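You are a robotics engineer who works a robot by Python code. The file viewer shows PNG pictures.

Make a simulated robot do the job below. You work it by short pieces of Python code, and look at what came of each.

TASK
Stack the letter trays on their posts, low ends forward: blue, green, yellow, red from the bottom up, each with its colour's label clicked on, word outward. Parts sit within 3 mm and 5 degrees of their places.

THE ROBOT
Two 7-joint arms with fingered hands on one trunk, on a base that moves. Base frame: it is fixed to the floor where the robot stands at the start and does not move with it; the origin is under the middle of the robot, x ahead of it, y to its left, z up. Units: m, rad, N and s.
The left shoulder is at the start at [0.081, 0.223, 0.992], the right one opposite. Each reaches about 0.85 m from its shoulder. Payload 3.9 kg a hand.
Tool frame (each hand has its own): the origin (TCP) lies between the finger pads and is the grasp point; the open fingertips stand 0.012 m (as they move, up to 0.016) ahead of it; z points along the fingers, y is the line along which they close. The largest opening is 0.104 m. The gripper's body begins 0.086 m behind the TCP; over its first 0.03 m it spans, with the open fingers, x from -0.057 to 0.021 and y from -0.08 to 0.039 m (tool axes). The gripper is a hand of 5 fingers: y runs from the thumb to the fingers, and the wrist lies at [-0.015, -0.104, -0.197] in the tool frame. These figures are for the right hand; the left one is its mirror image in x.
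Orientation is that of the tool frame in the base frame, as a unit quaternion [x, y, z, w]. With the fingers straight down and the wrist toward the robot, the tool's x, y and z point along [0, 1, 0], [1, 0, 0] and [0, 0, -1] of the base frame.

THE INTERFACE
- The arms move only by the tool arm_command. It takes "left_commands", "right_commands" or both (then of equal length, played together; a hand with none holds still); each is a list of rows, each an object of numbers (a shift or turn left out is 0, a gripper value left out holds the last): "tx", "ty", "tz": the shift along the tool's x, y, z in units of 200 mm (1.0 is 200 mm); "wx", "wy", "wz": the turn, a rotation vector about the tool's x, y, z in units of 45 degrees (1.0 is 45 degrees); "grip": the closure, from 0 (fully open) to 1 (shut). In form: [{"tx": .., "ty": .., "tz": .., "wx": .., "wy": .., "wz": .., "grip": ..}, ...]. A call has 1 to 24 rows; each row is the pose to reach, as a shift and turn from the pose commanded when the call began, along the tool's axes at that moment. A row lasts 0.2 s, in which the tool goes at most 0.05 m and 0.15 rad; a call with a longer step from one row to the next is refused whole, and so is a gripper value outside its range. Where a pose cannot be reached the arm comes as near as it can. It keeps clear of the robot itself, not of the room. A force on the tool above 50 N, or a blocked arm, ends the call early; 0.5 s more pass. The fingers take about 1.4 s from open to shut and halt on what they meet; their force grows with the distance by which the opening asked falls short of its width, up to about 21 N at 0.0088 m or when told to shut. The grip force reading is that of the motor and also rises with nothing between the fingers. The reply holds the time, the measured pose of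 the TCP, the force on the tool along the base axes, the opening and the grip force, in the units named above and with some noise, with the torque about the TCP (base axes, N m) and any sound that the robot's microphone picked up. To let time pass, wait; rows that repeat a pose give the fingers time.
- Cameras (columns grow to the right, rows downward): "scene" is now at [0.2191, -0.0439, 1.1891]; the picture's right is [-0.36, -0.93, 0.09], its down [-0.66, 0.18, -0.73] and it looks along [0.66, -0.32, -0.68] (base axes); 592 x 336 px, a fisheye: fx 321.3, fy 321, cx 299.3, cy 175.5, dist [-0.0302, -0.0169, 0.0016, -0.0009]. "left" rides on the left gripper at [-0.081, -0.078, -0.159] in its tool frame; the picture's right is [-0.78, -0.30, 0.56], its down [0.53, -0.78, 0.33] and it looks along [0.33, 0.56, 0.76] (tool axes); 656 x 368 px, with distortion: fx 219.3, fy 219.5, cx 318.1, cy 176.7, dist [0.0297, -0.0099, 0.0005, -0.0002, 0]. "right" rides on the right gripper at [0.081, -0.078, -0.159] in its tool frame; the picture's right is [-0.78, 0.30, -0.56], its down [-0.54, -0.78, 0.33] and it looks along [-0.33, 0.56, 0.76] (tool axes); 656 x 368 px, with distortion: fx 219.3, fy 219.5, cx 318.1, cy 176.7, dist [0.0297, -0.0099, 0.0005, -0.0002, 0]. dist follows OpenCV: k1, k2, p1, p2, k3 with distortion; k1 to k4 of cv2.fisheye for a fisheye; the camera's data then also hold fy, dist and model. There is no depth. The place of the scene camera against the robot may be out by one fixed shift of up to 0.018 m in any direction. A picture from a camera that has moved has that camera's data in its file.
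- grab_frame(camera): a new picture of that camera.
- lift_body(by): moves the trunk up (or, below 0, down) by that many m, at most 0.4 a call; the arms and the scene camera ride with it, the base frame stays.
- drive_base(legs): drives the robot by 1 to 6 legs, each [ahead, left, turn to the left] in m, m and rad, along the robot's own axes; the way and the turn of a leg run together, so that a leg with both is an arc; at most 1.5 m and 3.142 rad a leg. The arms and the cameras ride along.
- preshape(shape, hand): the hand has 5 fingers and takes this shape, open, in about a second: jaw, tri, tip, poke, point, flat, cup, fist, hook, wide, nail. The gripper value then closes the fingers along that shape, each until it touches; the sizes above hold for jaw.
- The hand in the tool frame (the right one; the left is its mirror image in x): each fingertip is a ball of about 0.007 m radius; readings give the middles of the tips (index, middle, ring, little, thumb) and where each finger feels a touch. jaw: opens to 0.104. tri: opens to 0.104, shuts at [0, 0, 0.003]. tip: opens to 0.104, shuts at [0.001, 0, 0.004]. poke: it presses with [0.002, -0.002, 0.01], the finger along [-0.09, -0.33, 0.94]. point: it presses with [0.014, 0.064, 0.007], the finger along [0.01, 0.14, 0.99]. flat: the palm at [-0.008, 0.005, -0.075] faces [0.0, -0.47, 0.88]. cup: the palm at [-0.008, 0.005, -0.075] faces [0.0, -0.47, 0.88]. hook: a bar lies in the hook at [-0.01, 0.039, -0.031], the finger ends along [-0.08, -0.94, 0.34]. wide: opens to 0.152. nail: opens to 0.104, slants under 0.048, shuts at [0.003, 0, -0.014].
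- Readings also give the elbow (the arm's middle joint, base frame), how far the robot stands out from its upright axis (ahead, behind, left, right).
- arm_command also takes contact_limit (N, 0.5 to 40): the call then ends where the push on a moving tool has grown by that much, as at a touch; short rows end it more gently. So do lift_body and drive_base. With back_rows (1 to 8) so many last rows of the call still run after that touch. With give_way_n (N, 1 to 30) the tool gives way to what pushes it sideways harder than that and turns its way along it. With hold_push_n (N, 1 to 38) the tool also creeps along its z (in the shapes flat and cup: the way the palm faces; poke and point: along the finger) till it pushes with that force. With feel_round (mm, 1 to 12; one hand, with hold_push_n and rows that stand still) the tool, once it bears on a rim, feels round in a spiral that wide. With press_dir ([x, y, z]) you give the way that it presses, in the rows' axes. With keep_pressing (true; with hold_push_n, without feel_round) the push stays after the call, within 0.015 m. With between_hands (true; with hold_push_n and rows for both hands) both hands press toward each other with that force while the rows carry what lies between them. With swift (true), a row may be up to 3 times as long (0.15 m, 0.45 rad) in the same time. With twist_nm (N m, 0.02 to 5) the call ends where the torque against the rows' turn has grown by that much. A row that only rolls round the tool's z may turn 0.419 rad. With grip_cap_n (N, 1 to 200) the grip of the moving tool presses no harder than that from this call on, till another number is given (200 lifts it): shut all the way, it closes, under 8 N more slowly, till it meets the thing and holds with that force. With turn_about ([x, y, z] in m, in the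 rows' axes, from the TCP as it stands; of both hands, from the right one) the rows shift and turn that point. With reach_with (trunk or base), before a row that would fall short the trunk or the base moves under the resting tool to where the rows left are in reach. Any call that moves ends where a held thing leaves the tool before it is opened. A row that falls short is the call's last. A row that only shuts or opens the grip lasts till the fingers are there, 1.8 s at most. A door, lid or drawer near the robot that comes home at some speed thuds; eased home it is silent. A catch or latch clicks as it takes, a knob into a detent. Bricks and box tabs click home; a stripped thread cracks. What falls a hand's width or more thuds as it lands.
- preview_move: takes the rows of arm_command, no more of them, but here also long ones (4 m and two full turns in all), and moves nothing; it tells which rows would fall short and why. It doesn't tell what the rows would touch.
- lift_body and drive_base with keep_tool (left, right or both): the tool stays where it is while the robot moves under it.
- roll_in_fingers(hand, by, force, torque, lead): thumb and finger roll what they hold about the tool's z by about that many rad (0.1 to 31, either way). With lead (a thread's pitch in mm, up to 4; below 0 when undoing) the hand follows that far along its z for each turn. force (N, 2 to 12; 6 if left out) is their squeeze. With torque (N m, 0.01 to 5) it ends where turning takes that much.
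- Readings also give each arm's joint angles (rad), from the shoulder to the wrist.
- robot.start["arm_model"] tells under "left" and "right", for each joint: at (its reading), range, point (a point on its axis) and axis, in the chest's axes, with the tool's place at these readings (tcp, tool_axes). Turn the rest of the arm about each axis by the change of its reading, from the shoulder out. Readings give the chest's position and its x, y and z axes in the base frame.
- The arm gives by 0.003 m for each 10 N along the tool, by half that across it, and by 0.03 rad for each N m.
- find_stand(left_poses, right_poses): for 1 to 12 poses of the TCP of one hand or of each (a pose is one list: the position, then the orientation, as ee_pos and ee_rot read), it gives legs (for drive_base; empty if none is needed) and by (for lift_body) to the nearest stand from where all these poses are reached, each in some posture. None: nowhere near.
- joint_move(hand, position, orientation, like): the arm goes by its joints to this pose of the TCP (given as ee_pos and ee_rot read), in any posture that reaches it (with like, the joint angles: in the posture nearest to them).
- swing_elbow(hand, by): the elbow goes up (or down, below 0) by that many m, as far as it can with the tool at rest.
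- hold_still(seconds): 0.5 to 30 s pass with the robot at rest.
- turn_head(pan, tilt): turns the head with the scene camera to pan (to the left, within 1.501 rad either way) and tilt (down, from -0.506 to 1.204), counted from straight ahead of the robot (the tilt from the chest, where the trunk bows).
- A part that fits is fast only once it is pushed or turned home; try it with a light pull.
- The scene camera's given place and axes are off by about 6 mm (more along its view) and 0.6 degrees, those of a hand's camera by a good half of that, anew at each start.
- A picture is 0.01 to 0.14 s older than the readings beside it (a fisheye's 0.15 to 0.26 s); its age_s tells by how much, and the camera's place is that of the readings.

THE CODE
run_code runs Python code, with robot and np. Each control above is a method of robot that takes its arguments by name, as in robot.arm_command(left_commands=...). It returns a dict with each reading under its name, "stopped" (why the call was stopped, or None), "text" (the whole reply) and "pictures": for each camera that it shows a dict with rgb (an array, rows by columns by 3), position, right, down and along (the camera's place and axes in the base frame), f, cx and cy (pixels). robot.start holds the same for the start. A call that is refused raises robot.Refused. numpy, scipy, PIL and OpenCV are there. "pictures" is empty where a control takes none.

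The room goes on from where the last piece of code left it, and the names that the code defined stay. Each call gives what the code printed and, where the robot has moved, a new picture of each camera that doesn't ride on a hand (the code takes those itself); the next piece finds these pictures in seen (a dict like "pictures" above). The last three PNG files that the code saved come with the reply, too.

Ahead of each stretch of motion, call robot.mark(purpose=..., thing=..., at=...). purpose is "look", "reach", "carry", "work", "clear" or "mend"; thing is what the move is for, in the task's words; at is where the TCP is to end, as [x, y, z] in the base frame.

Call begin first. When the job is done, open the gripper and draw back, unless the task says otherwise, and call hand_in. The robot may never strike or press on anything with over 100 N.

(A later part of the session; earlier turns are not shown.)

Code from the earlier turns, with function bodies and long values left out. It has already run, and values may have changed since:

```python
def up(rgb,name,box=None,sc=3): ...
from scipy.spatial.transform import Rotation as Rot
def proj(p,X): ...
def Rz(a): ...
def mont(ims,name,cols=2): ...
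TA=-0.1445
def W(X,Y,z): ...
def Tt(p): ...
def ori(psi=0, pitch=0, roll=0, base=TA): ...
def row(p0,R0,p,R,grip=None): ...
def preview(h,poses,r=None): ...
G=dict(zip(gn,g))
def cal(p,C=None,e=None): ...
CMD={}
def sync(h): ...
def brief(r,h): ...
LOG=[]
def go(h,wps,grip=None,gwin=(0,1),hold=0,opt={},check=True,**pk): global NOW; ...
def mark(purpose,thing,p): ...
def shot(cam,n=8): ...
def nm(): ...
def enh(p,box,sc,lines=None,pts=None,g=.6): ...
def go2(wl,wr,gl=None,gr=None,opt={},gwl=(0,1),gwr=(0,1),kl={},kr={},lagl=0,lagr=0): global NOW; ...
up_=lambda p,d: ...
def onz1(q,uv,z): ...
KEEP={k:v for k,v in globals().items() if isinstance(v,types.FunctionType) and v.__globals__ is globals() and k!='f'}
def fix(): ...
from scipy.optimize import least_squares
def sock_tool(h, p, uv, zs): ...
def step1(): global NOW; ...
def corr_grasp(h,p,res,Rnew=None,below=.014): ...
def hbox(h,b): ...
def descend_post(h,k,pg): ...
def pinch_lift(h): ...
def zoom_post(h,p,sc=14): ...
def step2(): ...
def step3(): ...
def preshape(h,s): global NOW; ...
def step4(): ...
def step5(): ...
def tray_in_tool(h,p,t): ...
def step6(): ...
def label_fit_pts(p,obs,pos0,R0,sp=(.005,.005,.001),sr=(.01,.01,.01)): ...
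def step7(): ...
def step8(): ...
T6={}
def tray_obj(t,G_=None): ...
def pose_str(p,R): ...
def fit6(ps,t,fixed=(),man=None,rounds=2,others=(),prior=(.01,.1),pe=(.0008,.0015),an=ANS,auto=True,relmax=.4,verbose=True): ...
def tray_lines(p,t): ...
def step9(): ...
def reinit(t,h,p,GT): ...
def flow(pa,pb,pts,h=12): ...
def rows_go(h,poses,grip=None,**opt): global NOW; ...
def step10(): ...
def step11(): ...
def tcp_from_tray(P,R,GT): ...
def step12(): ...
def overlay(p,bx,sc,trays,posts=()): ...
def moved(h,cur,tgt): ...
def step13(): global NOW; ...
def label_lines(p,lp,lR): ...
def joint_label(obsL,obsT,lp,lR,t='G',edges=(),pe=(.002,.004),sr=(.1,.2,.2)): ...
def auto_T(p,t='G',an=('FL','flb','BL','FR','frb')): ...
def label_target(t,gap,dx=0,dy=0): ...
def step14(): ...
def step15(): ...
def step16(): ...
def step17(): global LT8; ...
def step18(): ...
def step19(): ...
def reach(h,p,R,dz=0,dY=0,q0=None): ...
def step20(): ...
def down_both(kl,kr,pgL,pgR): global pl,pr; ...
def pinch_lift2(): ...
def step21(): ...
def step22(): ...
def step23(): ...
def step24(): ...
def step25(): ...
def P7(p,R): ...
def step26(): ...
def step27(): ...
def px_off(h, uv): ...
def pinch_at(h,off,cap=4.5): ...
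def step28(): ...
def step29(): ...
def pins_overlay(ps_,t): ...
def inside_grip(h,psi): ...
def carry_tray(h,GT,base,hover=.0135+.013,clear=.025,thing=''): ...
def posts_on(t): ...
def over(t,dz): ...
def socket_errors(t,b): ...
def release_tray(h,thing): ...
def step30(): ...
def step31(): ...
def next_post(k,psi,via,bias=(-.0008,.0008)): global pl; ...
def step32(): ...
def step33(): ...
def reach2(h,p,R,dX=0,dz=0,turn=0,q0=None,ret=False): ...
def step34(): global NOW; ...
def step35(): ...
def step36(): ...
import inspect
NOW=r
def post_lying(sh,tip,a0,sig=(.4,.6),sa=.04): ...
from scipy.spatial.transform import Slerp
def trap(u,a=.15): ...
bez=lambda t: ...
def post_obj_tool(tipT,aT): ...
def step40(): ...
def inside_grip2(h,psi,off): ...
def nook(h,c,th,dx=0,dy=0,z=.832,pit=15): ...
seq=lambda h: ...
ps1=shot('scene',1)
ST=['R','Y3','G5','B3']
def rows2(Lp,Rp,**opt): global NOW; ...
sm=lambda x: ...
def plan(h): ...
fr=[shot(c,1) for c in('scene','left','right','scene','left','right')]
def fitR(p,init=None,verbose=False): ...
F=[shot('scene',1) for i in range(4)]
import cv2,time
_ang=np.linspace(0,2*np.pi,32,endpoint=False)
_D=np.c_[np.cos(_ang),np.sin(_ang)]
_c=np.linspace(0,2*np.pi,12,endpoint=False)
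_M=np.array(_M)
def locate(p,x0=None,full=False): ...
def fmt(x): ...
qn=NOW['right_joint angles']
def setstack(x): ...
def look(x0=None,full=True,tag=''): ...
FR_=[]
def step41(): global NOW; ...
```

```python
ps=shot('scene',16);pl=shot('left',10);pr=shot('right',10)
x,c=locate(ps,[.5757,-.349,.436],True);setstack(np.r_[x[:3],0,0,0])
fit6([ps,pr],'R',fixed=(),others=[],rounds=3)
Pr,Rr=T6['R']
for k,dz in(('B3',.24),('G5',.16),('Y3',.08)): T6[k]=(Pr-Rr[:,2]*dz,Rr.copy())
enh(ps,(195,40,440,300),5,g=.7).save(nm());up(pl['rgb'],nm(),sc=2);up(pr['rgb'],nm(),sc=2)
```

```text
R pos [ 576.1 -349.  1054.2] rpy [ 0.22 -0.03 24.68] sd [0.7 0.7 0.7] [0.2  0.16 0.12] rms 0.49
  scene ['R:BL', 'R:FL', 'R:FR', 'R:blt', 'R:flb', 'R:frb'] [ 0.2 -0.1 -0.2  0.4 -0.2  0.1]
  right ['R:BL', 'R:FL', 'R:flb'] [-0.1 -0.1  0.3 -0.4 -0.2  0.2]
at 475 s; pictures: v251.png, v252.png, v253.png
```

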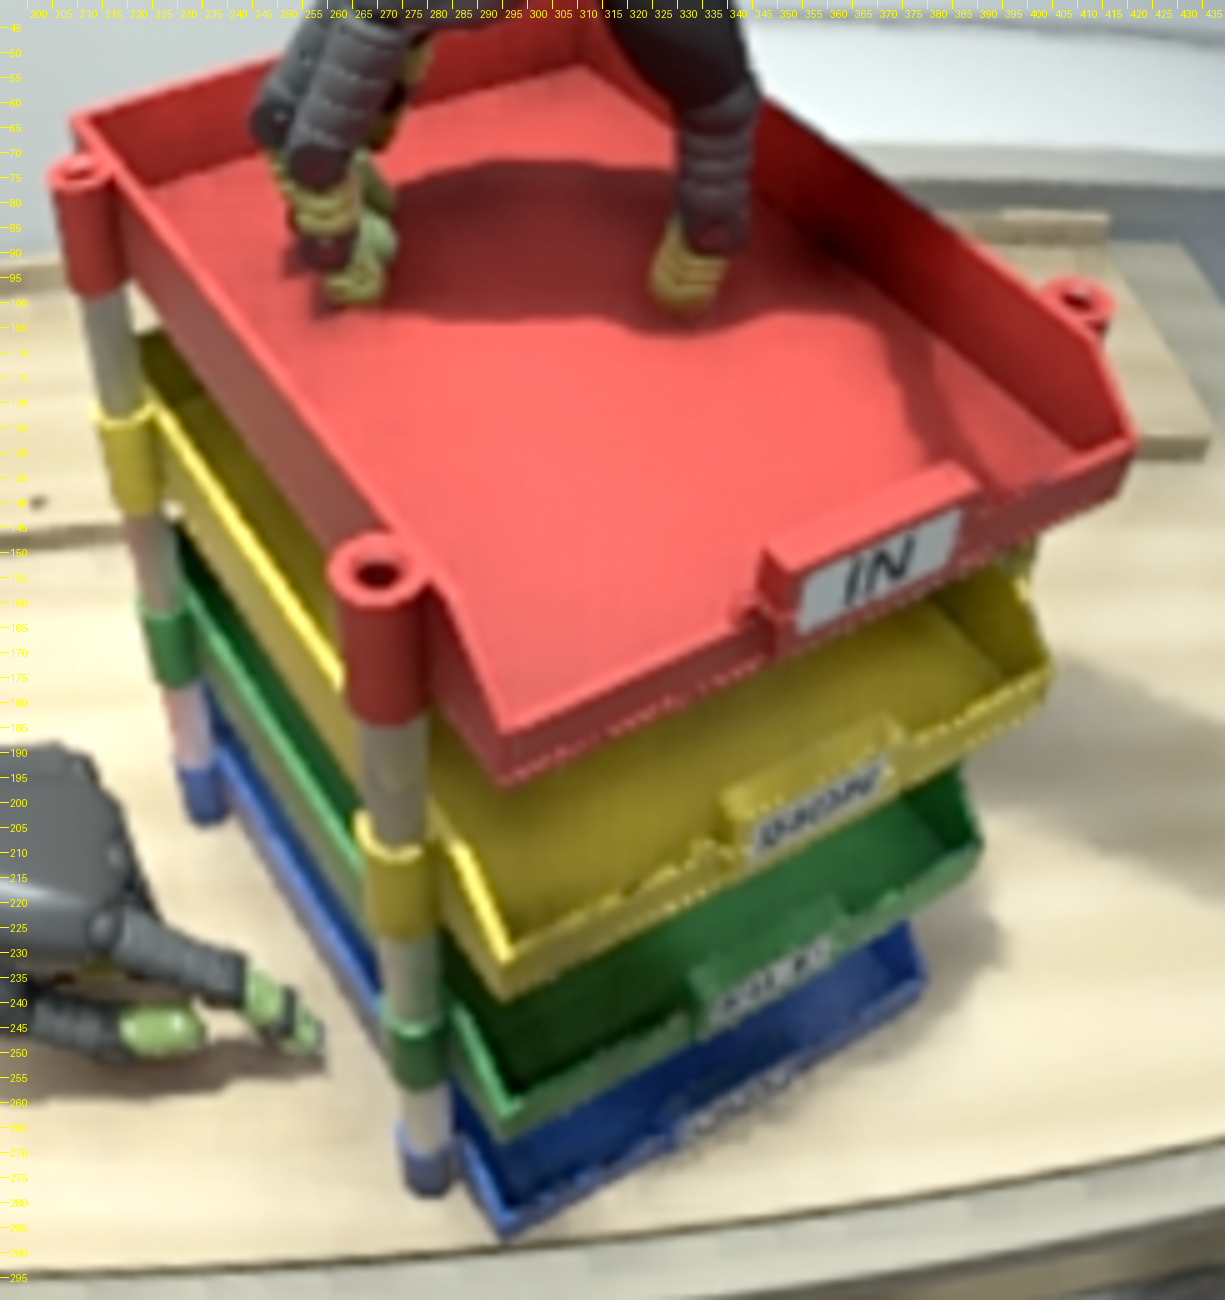

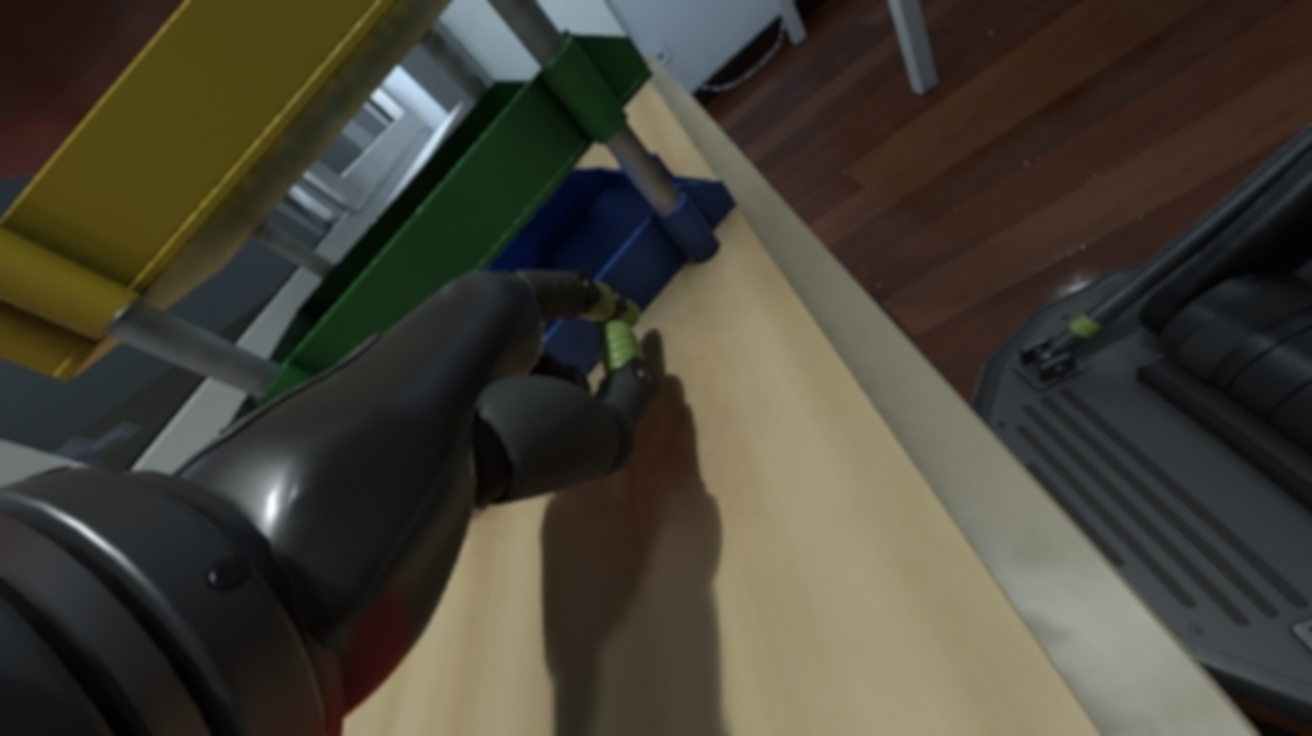

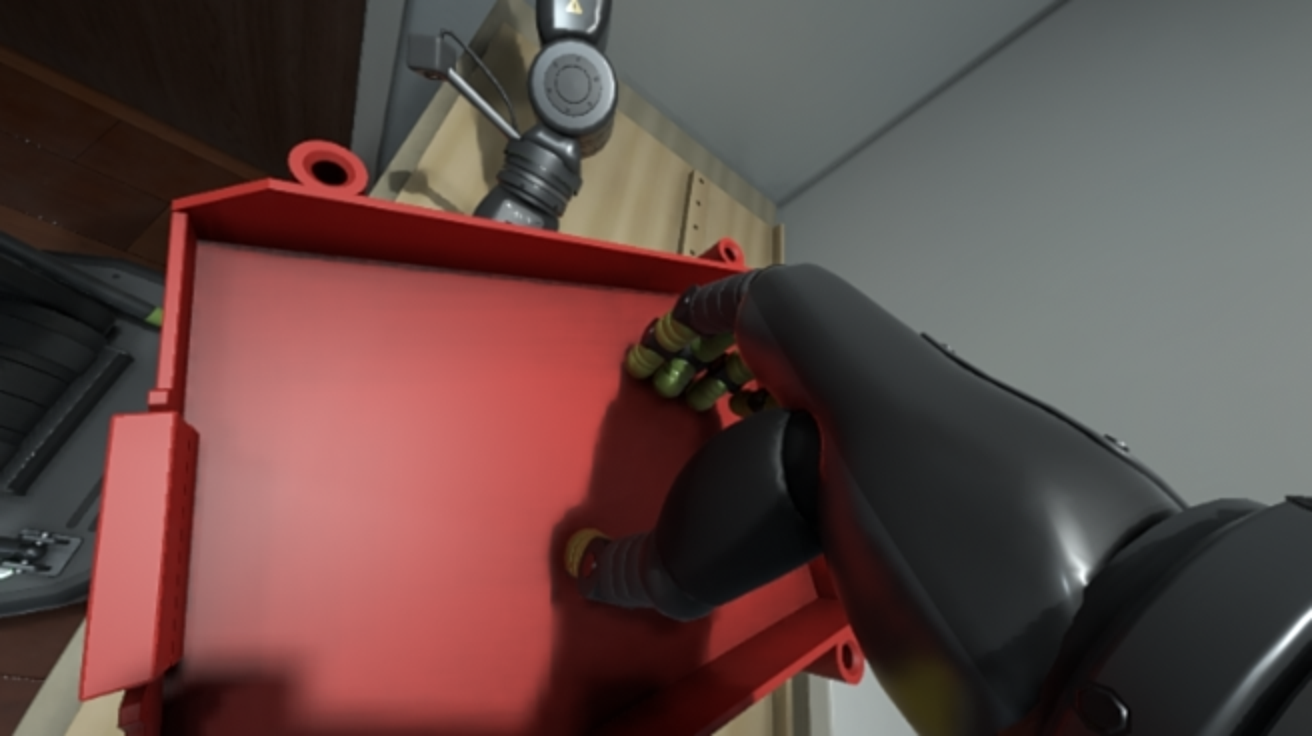

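```python
C0=Tt(T6['R'][0])[:2].copy();TH0=np.degrees(np.arctan2(T6['R'][1][1,0],T6['R'][1][0,0])-TA);C1=np.array([.5795,-.3567]);print(C0,TH0)
def ontop(h,c,th,z,dy=0):
    t=np.radians(th);R2=np.array([[np.cos(t),-np.sin(t)],[np.sin(t),np.cos(t)]])
    o=np.array([-.074,.026-dy]) if h=='left' else np.array([.054,-.026+dy]);xy=c+R2@o
    return W(xy[0],xy[1],z),ori((-90 if h=='left' else 90)+th)
KEEP['ontop']=ontop
print(NOW['right_fingertips'])
wl=[(W(.505,-.165,.87),ori(-85,10)),(W(.49,-.165,1.06),ori(-75,3)),(W(.49,-.215,1.145),ori(-68)),ontop('left',C0,TH0,1.13)]
print(preview('left',wl)['text'][:300])
qn=NOW['left_joint angles']
for c,th in((C0,TH0),(C1,0)):
    for z in(1.07,1.13): print(reach('left',*ontop('left',c,th,z),q0=qn),'|',reach('right',*ontop('right',c,th,z),q0=NOW['right_joint angles']))
print(preview('right',[ontop('right',C0,TH0,1.069),ontop('right',C1,0,1.069),ontop('right',C1,0,1.13)])['text'][:300])
print(qn)
```

```text
[ 0.5761 -0.349 ] 24.676221230278372
[[0.0058, 0.0398, 0.0047], [-0.0116, 0.0391, 0.003], [-0.0285, 0.0414, -0.0003], [-0.0416, 0.042, -0.0122], [0.0005, -0.0418, 0.0035]]
every row is in reach
left fingertips at the last pose, as now bent (base frame): [[0.447, -0.49, 1.128], [0.45, -0.417, 1.186], [0.464, -0.41, 1.191], [0.475, -0.407, 1.195], [0.434, -0.461, 1.155]]
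e0.000 m0.17 elbow1.91 [ 0.31 -0.03  1.4 ] | e0.000 m0.38 elbow1.09 [ 0.46 -0.61  1.18]
e0.000 m0.12 elbow1.80 [ 0.29 -0.02  1.41] | e0.000 m0.27 elbow0.94 [ 0.46 -0.59  1.21]
e0.000 m0.46 elbow1.78 [0.39 0.04 1.33] | e0.000 m0.65 elbow1.37 [ 0.43 -0.68  1.19]
e0.000 m0.44 elbow1.67 [0.37 0.04 1.34] | e0.000 m0.54 elbow1.25 [ 0.43 -0.66  1.22]
every row is in reach
right fingertips at the last pose, as now bent (base frame): [[0.572, -0.431, 1.115], [0.588, -0.435, 1.116], [0.605, -0.435, 1.119], [0.62, -0.436, 1.131], [0.566, -0.512, 1.116]]
[1.74, 0.862, -2.115, 1.916, -0.679, 0.445, 1.861]
at 475 s; pictures: scene
```

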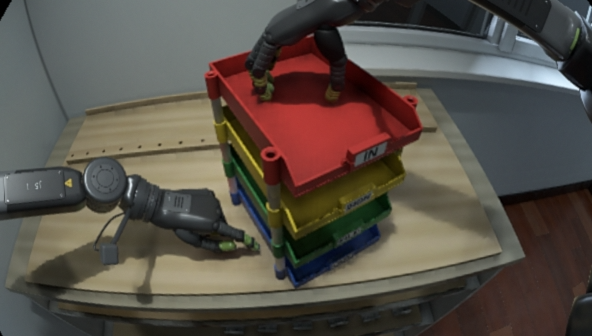

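```python
def ontop(h,c,th,z,dy=0):
    t=np.radians(th);R2=np.array([[np.cos(t),-np.sin(t)],[np.sin(t),np.cos(t)]])
    o=np.array([-.080,.027-dy]) if h=='left' else np.array([.054,-.026+dy]);xy=c+R2@o
    return W(xy[0],xy[1],z),ori((-100 if h=='left' else 90)+th)
KEEP['ontop']=ontop
def press(h,poses,n,keep=True):
    global NOW
    p0,R0=CMD[h];r=robot.arm_command(**{h+'_commands':[row(p0,R0,*x) for x in poses]},hold_push_n=n,keep_pressing=keep);NOW=r;LOG.append(r);sync(h);brief(r,h);return r
KEEP['press']=press
def step42():
    sync('right');p0,R0=CMD['right'];p1,R1=ontop('right',C0,TH0,p0[2],.001);sl=Slerp([0,1],Rot.from_matrix([R0,R1]))
    mark('mend','tray stack, turned on the table',p1)
    ts=[0,0]+list(trap(np.arange(1,8)/7,.2))
    r=press('right',[(p0+(p1-p0)*t,sl(min(t,1.)).as_matrix()) for t in ts],3.5)
    if r['stopped']: return
    r=press('right',[CMD['right']]*4,12)
    x=look([C0[0],C0[1],np.radians(TH0)],True)
step42()
pr=shot('right',2);up(pr['rgb'],nm(),sc=2)
```

```text
right t 477.4 T [ 634.7 -348.7 1067.2] rot [  0.4   0.2 114.8] F [-0.7  0.1  4.6] M [-0.01  0.02  0.01] w 0.066 gf 0.8 elb [ 0.46 -0.61  1.18] stop None
   > right_still pressing with: 3.5
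   > right_touch: [[0.01, 0.0445, 0.012], [-0.0097, 0.04, 0.0113], -, -, [0.0038, -0.0458, 0.0101]]
   > right joints allow a turn about the tool's z of: [4.014, -0.524]
right t 478.4 T [ 634.6 -348.8 1067. ] rot [  0.3   0.1 115. ] F [-1.4  0.2 11.8] M [-0.07  0.02 -0.03] w 0.066 gf 0.4 elb [ 0.46 -0.62  1.18] stop None
   > left_mean force: [0.47, -0.06, 0.2]
   > right_mean force: [-1.03, 0.01, 9.57]
   > right_still pressing with: 12
   > right_touch: [[0.01, 0.0445, 0.0108], [-0.0103, 0.0396, 0.011], -, -, [0.0039, -0.0468, 0.011]]
   > right joints allow a turn about the tool's z of: [4.014, -0.524]
 (573.9 -348.9) yaw 25.2 dz -1.2 tilt 0.4 1.3 35.3
at 478 s; pictures: scene, v254.png
```

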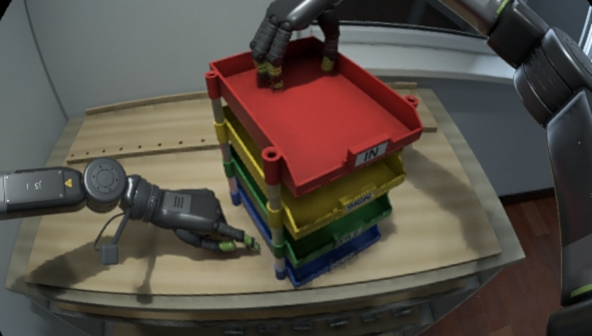

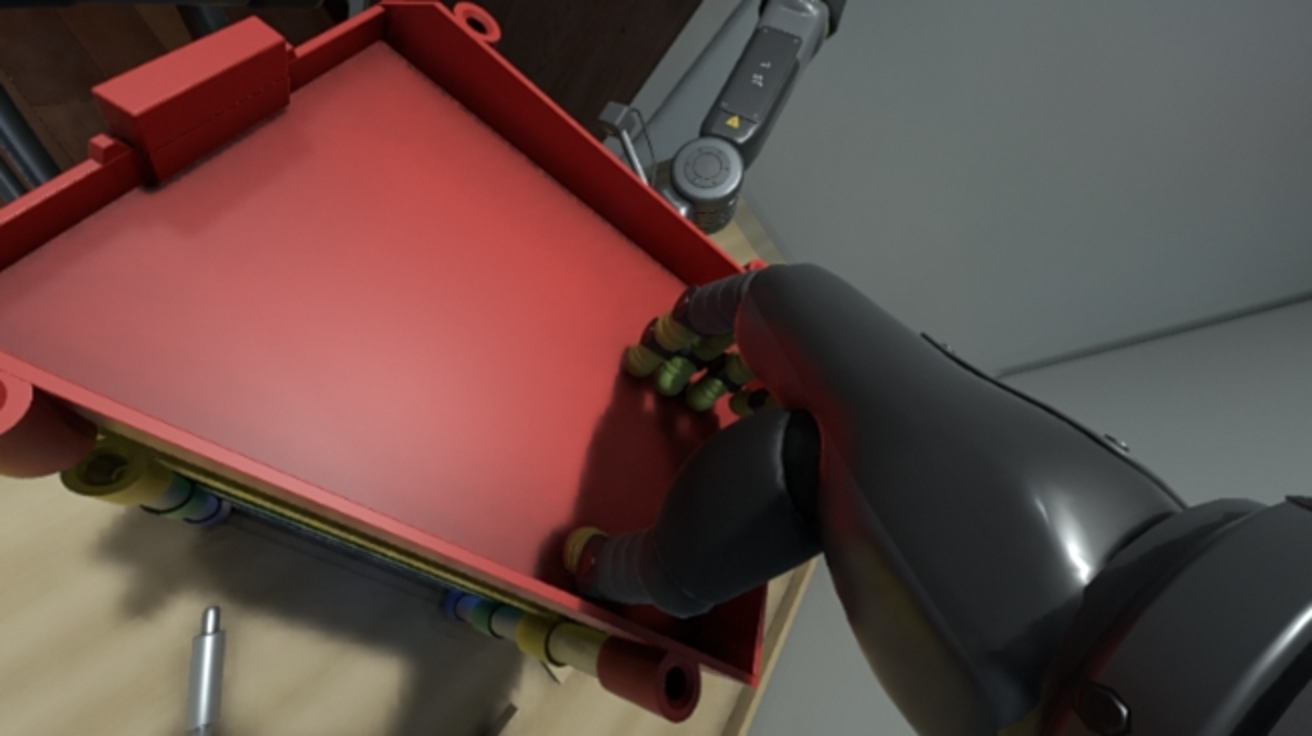

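```python
pr=shot('right',12);ps=shot('scene',12);pl=shot('left',8)
enh(pr,(0,160,370,368),3).save(nm())
ims=[]
for p_ in [ps1,fr[0],fr[3],F[0],F[1],F[2],F[3]]+FR_[:3]:
    x,c=locate(p_);t=x[2];P=W(x[0]-.085*np.cos(t)+.0919*np.sin(t),x[1]-.085*np.sin(t)-.0919*np.cos(t),1.03)
    u,v=np.array(proj(cal(p_),P)).reshape(2).astype(int);ims.append(enh(p_,(u-25,v-45,u+25,v+35),5))
mont(ims,nm(),5)
enh(ps,(360,90,520,270),6,g=.8).save(nm())
```

```text
at 478 s; pictures: v255.png, v256.png, v257.png
```

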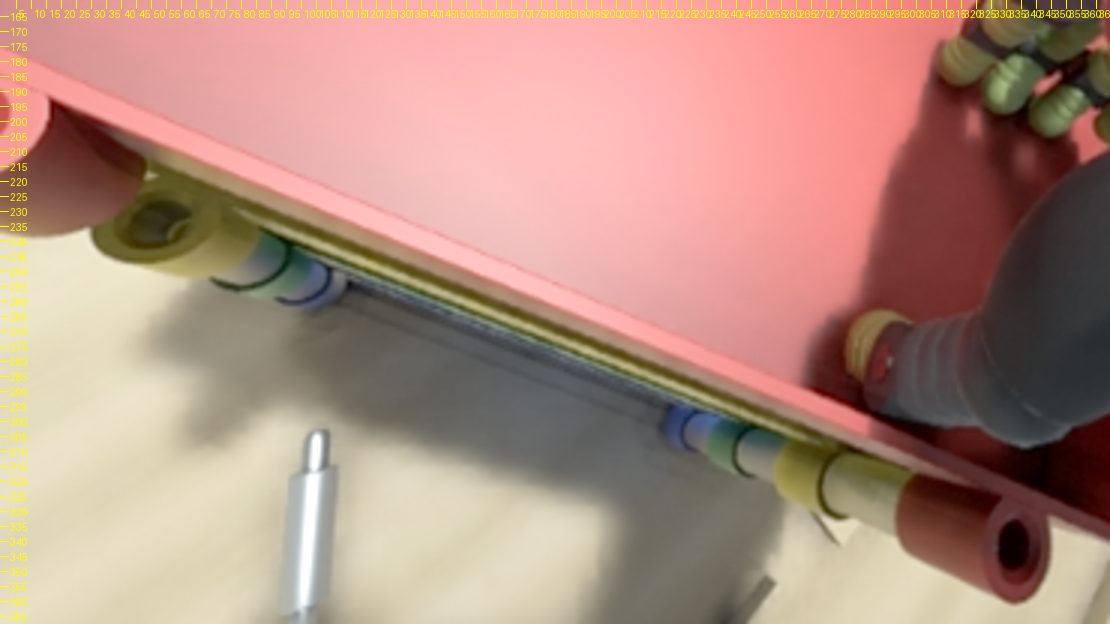

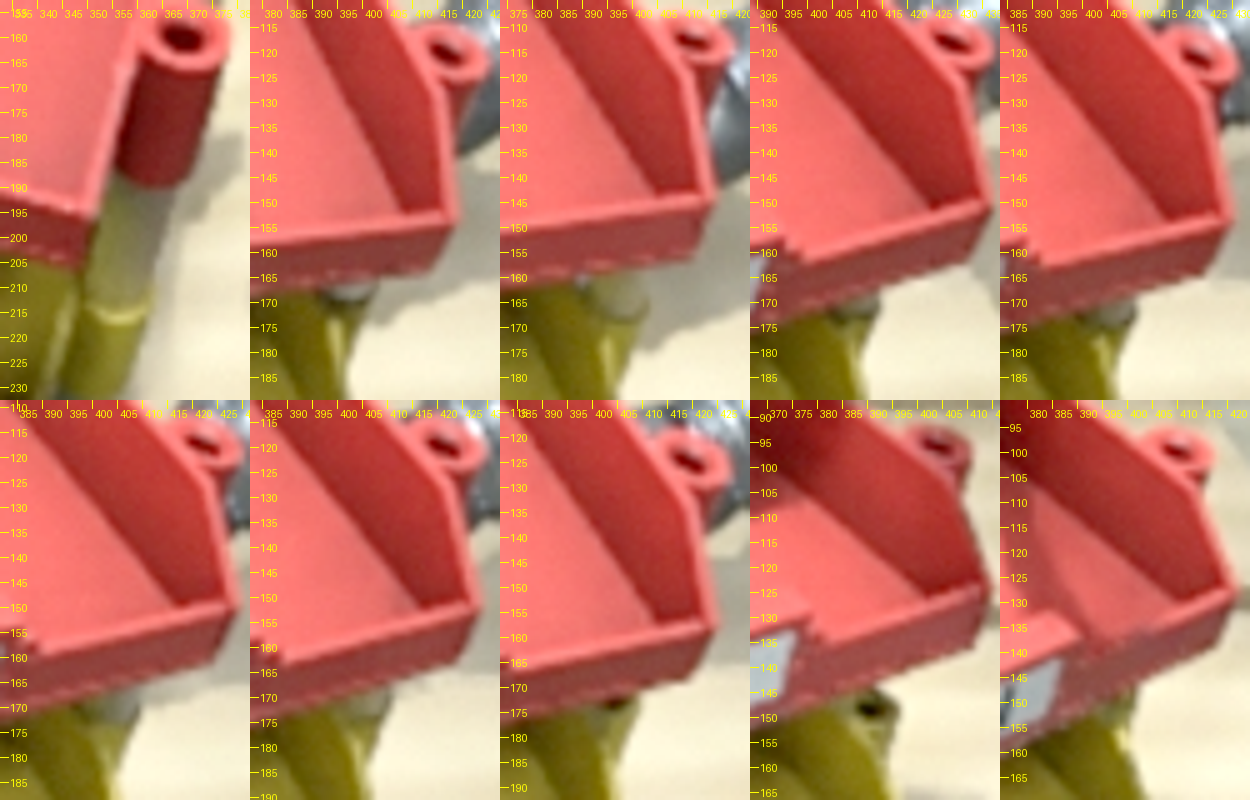

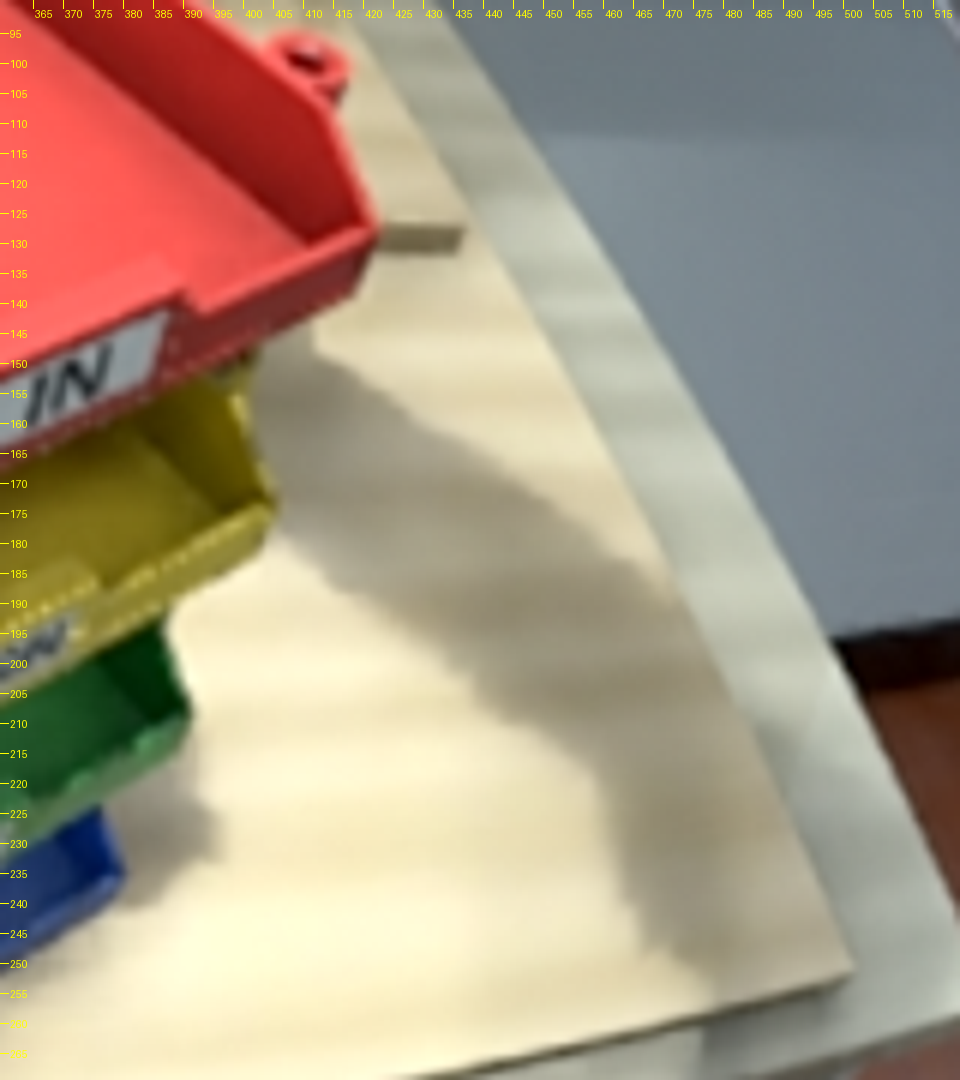

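```python
fit6([ps,pr],'R',fixed=(),others=[],rounds=3)
C0=Tt(T6['R'][0])[:2].copy();TH0=np.degrees(np.arctan2(T6['R'][1][1,0],T6['R'][1][0,0])-TA)
A=[Tt(onz1(cal(pr),uv,.8212)) for uv in [(100.5,303.5),(98.7,317.5),(96,362)]];print([a*1000 for a in A],np.linalg.norm(A[2]-A[1]))
hv=(W(C0[0],C0[1],1.14),ori(-94+TH0))
wl=[(W(.505,-.165,.87),ori(-85,10)),(W(.50,-.155,1.06),ori(-78,3)),(W(.52,-.21,1.15),ori(-72)),hv]
print(preview('left',wl+[(up_(hv[0],-.077),ori(-94+TH0,-2.5)),(up_(hv[0],-.03),ori(-94+TH0,-2.5)),(W(.578,-.06,1.11),ori(-94,-2.5)),(W(.578,-.05,.823),ori(-94,-2.5))])['text'][:200])
qn=NOW['left_joint angles']
for z in(1.063,1.14): print(reach('left',W(C0[0],C0[1],z),hv[1],q0=qn))
for P_ in((.4945,-.4486),(.537,-.468)):
  for psi in(95,110,125,140): print(P_,psi,reach('right',W(P_[0]+.013,P_[1]+.006,1.04),ori(psi,0,-79)))
```

```text
R pos [ 577.6 -349.7 1054.6] rpy [ 0.02 -0.04 24.71] sd [0.8 0.8 0.8] [0.18 0.16 0.11] rms 0.39
  scene ['R:BL', 'R:FL', 'R:FR', 'R:blt', 'R:brt', 'R:flb', 'R:frb'] [ 0.4 -0.8  0.1  1.   0.4 -0.3]
  right ['R:BR', 'R:FL', 'R:flb'] [-0.2 -0.6  0.6  0.2  0.2  0.4]
[array([ 586.7112, -496.5592,  821.2   ]), array([ 598.8491, -504.5886,  821.2   ]), array([ 636.9568, -527.0254,  821.2   ])] 0.04422232362703826
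every row is in reach
left fingertips at the last pose, as now bent (base frame): [[0.539, -0.192, 0.82], [0.576, -0.132, 0.882], [0.592, -0.133, 0.887], [0.603, -0.135, 0.891], [0.541, -0.162, 0.849]
e0.000 m0.24 elbow1.63 [ 0.38 -0.01  1.35]
e0.000 m0.23 elbow1.48 [ 0.37 -0.01  1.36]
(0.4945, -0.4486) 95 e0.105 m0.00 elbow2.51 [ 0.17 -0.83  1.12]
(0.4945, -0.4486) 110 e0.009 m0.00 elbow2.51 [ 0.17 -0.83  1.14]
(0.4945, -0.4486) 125 e0.000 m0.18 elbow2.33 [ 0.18 -0.83  1.11]
(0.4945, -0.4486) 140 e0.000 m0.30 elbow2.13 [ 0.29 -0.64  0.84]
(0.537, -0.468) 95 e0.017 m0.00 elbow2.51 [ 0.19 -0.83  1.11]
(0.537, -0.468) 110 e0.000 m0.14 elbow2.37 [ 0.18 -0.83  1.11]
(0.537, -0.468) 125 e0.000 m0.35 elbow2.16 [ 0.2  -0.83  1.11]
(0.537, -0.468) 140 e0.000 m0.31 elbow1.95 [ 0.31 -0.65  0.86]
at 478 s; pictures: scene
```

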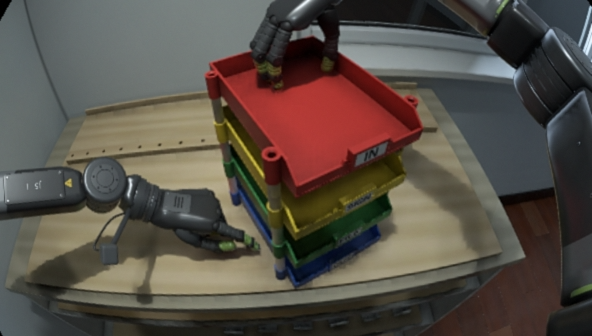

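```python
def step43():
    mark('mend','red tray, to come off for the thrown-out post',W(C0[0],C0[1],1.063))
    r=go('left',[(W(.505,-.16,.87),ori(-85,10)),(W(.505,-.135,1.06),ori(-78,3)),(W(.525,-.16,1.145),ori(-74))],step=.04)
    if r['stopped']: return
    preshape('left','wide')
    sync('right');pR,RR=CMD['right']
    wr=[(up_(pR,.012),RR),(np.r_[pR[:2],1.14],RR),(W(.61,-.53,1.145),ori(75)),(W(.57,-.65,1.10),ori(25))]
    y=ori(-94+TH0)@np.array([0,1.,0]);c=W(C0[0],C0[1],0)-y*.0015
    wl=[(np.r_[c[:2],1.142],ori(-94+TH0)),(np.r_[c[:2],1.108],ori(-94+TH0))]
    r=go2(wl,wr,gl=.22,gwl=(.3,.8),lagl=8)
    print(r['left_fingertips'])
step43()
pl=shot('left',2);pr=shot('right',2);ps=shot('scene',2)
up(pl['rgb'],nm(),sc=2);up(pr['rgb'],nm(),sc=2)
```

```text
left t 481.6 T [ 522.7 -158.2 1143.7] rot [ -0.3  -0.2 -73.9] F [ 0.6 -0.   0.3] M [-0.02 -0.04 -0.01] w 0.0961 gf 0.0 elb [0.31 0.17 1.29] stop None
   > right_still pressing with: 12
   > right_touch: [[0.0101, 0.0431, 0.0105], [-0.0089, 0.0403, 0.0107], -, -, [0.0034, -0.0462, 0.0111]]
   > left joints allow a turn about the tool's z of: [1.92, -0.349]
left t 482.5 T [ 522.7 -158.2 1143.6] rot [ -0.3  -0.2 -73.9] F [0.4 0.1 0.5] M [ 0.02  0.   -0.05] w 0.1259 gf 0.0 elb [0.31 0.17 1.29] stop None
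   > right_still pressing with: 12
   > right_touch: [[0.01, 0.0433, 0.0109], [-0.0085, 0.0402, 0.0109], -, -, [0.0036, -0.0456, 0.0111]]
[[-0.0063, 0.082, -0.0132], [0.0114, 0.0747, -0.0093], [0.0279, 0.0793, -0.0127], [0.0458, 0.0691, -0.029], [-0.001, -0.0806, -0.0106]]
left t 487.6 T [ 576.4 -349.2 1107. ] rot [  0.1   0.4 -69.5] F [-0.   0.9 -0.1] M [-0.03  0.03  0.  ] w 0.1199 gf 0.0 elb [0.39 0.01 1.34] stop None
   > left joints allow a turn about the tool's z of: [1.571, -0.524]
   > right joints allow a turn about the tool's z of: [2.793, -1.92]
right t 487.6 T [ 571.1 -652.9 1095.5] rot [-0.3  0.1 24.9] F [-0.7  0.2  0.2] M [ 0.04  0.04 -0.01] w 0.0672 gf 0.0 elb [ 0.24 -0.83  1.16] stop None
   > left joints allow a turn about the tool's z of: [1.571, -0.524]
   > right joints allow a turn about the tool's z of: [2.793, -1.92]
[[-0.0059, 0.0662, -0.0017], [0.0111, 0.0661, 0.0002], [0.0271, 0.0676, -0.0045], [0.0428, 0.0642, -0.0237], [-0.0002, -0.0671, -0.0033]]
at 488 s; pictures: scene, v258.png, v259.png
```

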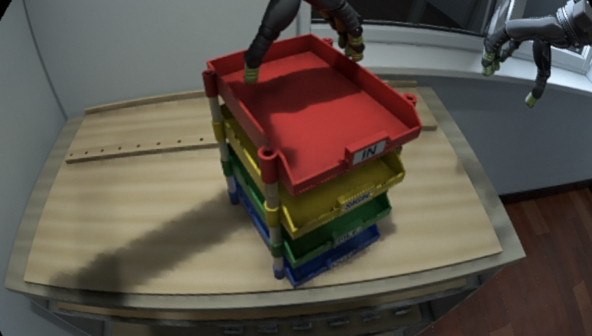

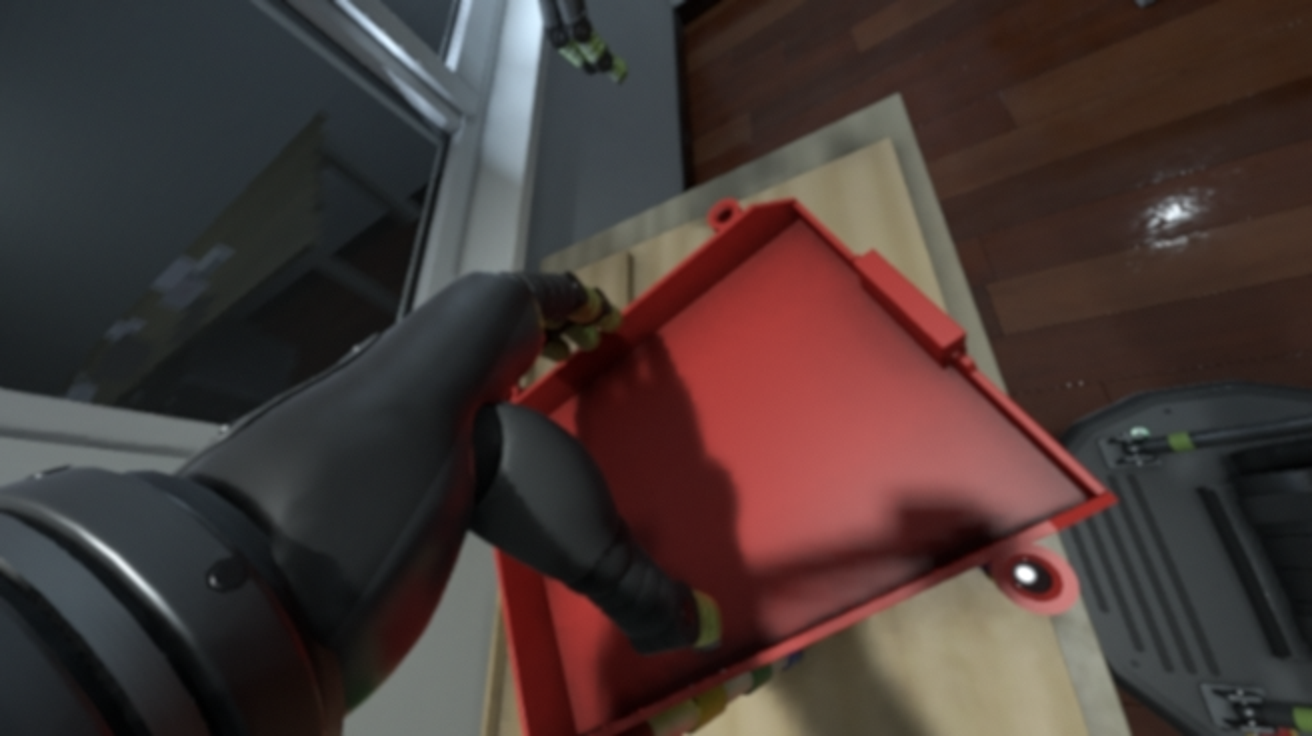

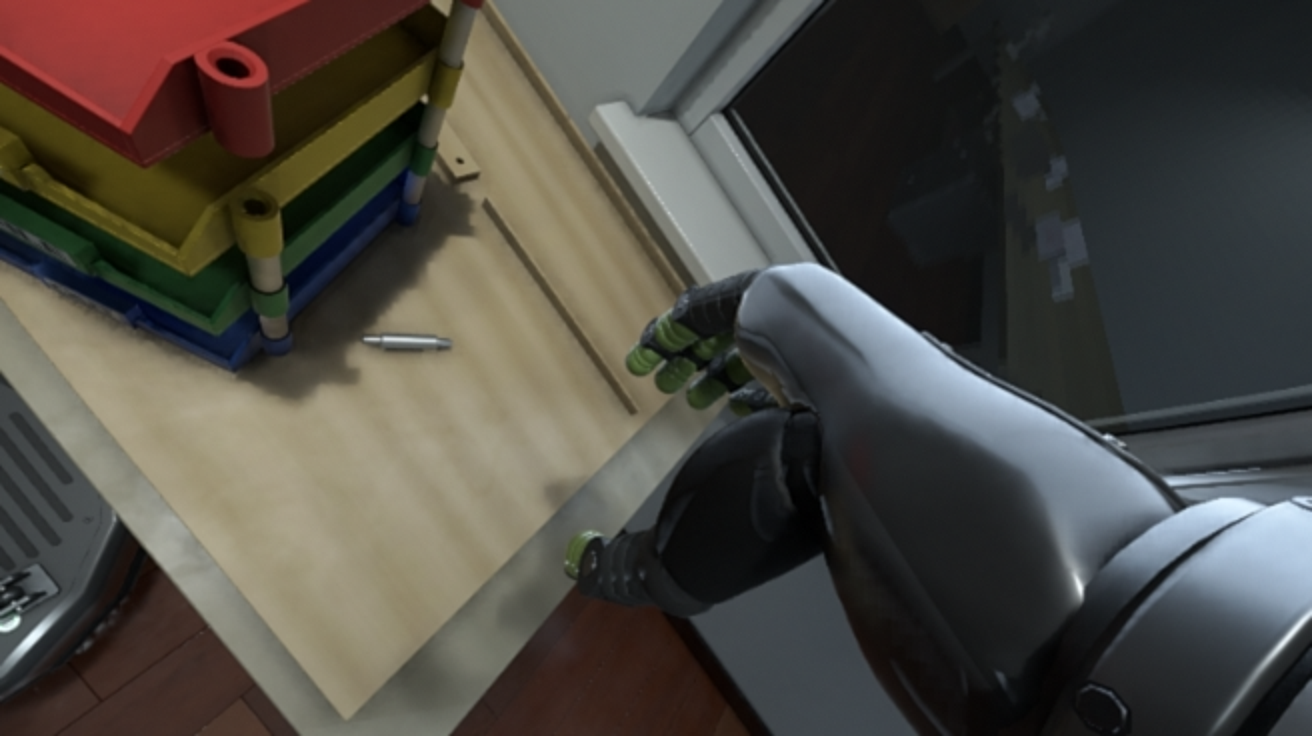

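```python
pl=shot('left',8);pr=shot('right',8);ps=shot('scene',8)
fit6([pl,pr,ps],'R',fixed=(),others=[],rounds=3,man=[{'FL':(519.5,290)},{},{}])
RT=tray_in_tool('left',pl,'R');print(RT[0]*1000,Rot.from_matrix(RT[1]).as_euler('xyz',degrees=True))
overlay(pl,(220,70,600,368),3,['R']).save(nm())
```

```text
R pos [ 576.1 -347.8 1054.1] rpy [ 0.13 -0.02 24.84] sd [0.7 0.8 0.8] [0.17 0.16 0.12] rms 0.57
  left ['R:FR', 'R:frb', 'R:FL'] [ 0.  -0.8  1.8  0.9  0.3  0.5]
  right ['R:FR', 'R:frb'] [ 0.  -0.8 -0.1  0.3 -0.1  0.4]
  scene ['R:BL', 'R:BR', 'R:FL', 'R:FR', 'R:blt', 'R:brt', 'R:flb', 'R:frb'] [-0.3  0.3 -0.4 -0.  -1.  -0.8]
[ 0.2974 -1.7488 52.6519] [179.8232   0.1404  -4.3705]
at 488 s; pictures: v260.png
```

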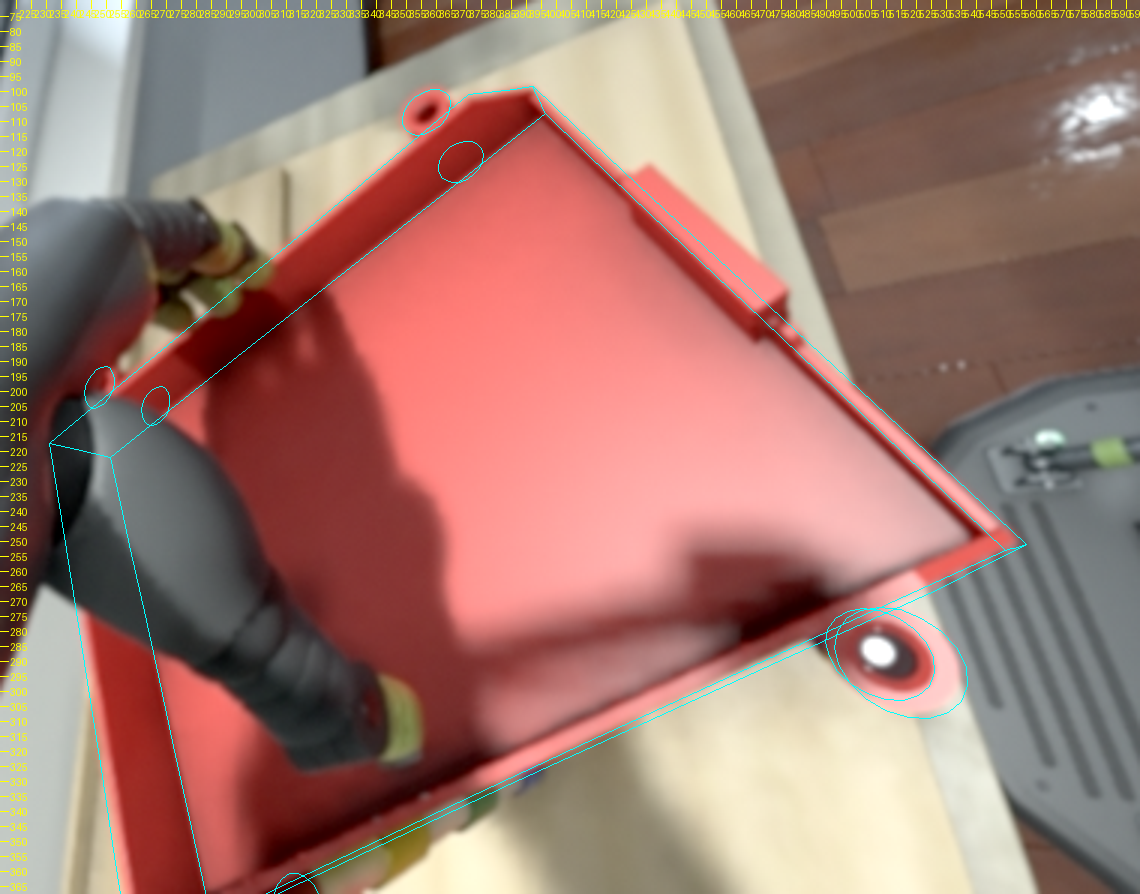

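```python
def inside_grip3(h,psi,tt,xo=0.):
    pc,Rc=CMD[h];R1=ori(psi,-2.5);z0=pc[2]-tt[2]
    a=lambda z,y:np.r_[(pc+Rc@np.array([tt[0]-xo,tt[1]-y,0]))[:2],z0+z]
    S=[(.038,.001,Rc,.22),(.024,.0015,Rc,.22),(.016,.0015,Rc,.22),(.013,.0015,Rc,.19),(.009,.002,R1,.17),(.009,.002,R1,.17),(.0085,.003,R1,.1),(.008,.0045,R1,.03),(.0075,.006,R1,0),(.0075,.0065,R1,0),(.0075,.0065,R1,0)]
    r=rows_go(h,[(a(z,y),R) for z,y,R,g in S],grip=[s[3] for s in S]);print(r[h+'_fingertips']);return r
KEEP['inside_grip3']=inside_grip3
mark('mend','red tray, to come off for the thrown-out post',up_(CMD['left'][0],-.045))
r=inside_grip3('left',-94+24.8,RT[0])
pl=shot('left',4);pr=shot('right',4);ps=shot('scene',4)
fit6([pl,pr,ps],'R',fixed=(),others=[],rounds=3)
RT=tray_in_tool('left',pl,'R');print(RT[0]*1000,Rot.from_matrix(RT[1]).as_euler('xyz',degrees=True))
overlay(pl,(200,20,656,368),2,['R']).save(nm());enh(pr,(0,0,300,200),4).save(nm());enh(ps,(195,30,440,300),4,g=.7).save(nm())
```

```text
left t 490.2 T [ 572.9 -341.  1061. ] rot [  1.2   2.5 -69. ] F [ 0.7 -1.2 -2.2] M [0.06 0.1  0.  ] w 0.1482 gf 0.1 elb [0.39 0.01 1.33] stop None
   > left_touch: [[-0.0044, 0.0886, -0.0147], [0.0095, 0.087, -0.0276], [0.0281, 0.0861, -0.033], -, [-0.0027, -0.0748, -0.0026]]
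   > left joints allow a turn about the tool's z of: [1.745, -0.349]
[[-0.0052, 0.0814, -0.0143], [0.0096, 0.0751, -0.0099], [0.0273, 0.0808, -0.0152], [0.0448, 0.0756, -0.0348], [0.0018, -0.0664, -0.0037]]
R pos [ 577.3 -346.5 1056.8] rpy [-0.52 -0.57 23.67] sd [0.6 0.7 0.7] [0.22 0.23 0.15] rms 0.72
  left ['R:FR', 'R:frb'] [ 0.3  0.1 -0.1 -0.1  0.2  0.1]
  right ['R:FR', 'R:frb'] [ 0.1 -0.1  0.3 -0.1  0.1  0.3]
  scene ['R:BL', 'R:FL', 'R:FR', 'R:blt', 'R:brt', 'R:flb', 'R:frb'] [ 0.2 -0.1 -0.2  0.3  0.3 -0.2]
[2.7256 7.3836 4.4766] [176.8541   0.7734  -2.5964]
at 490 s; pictures: scene, v261.png, v262.png, v263.png
```

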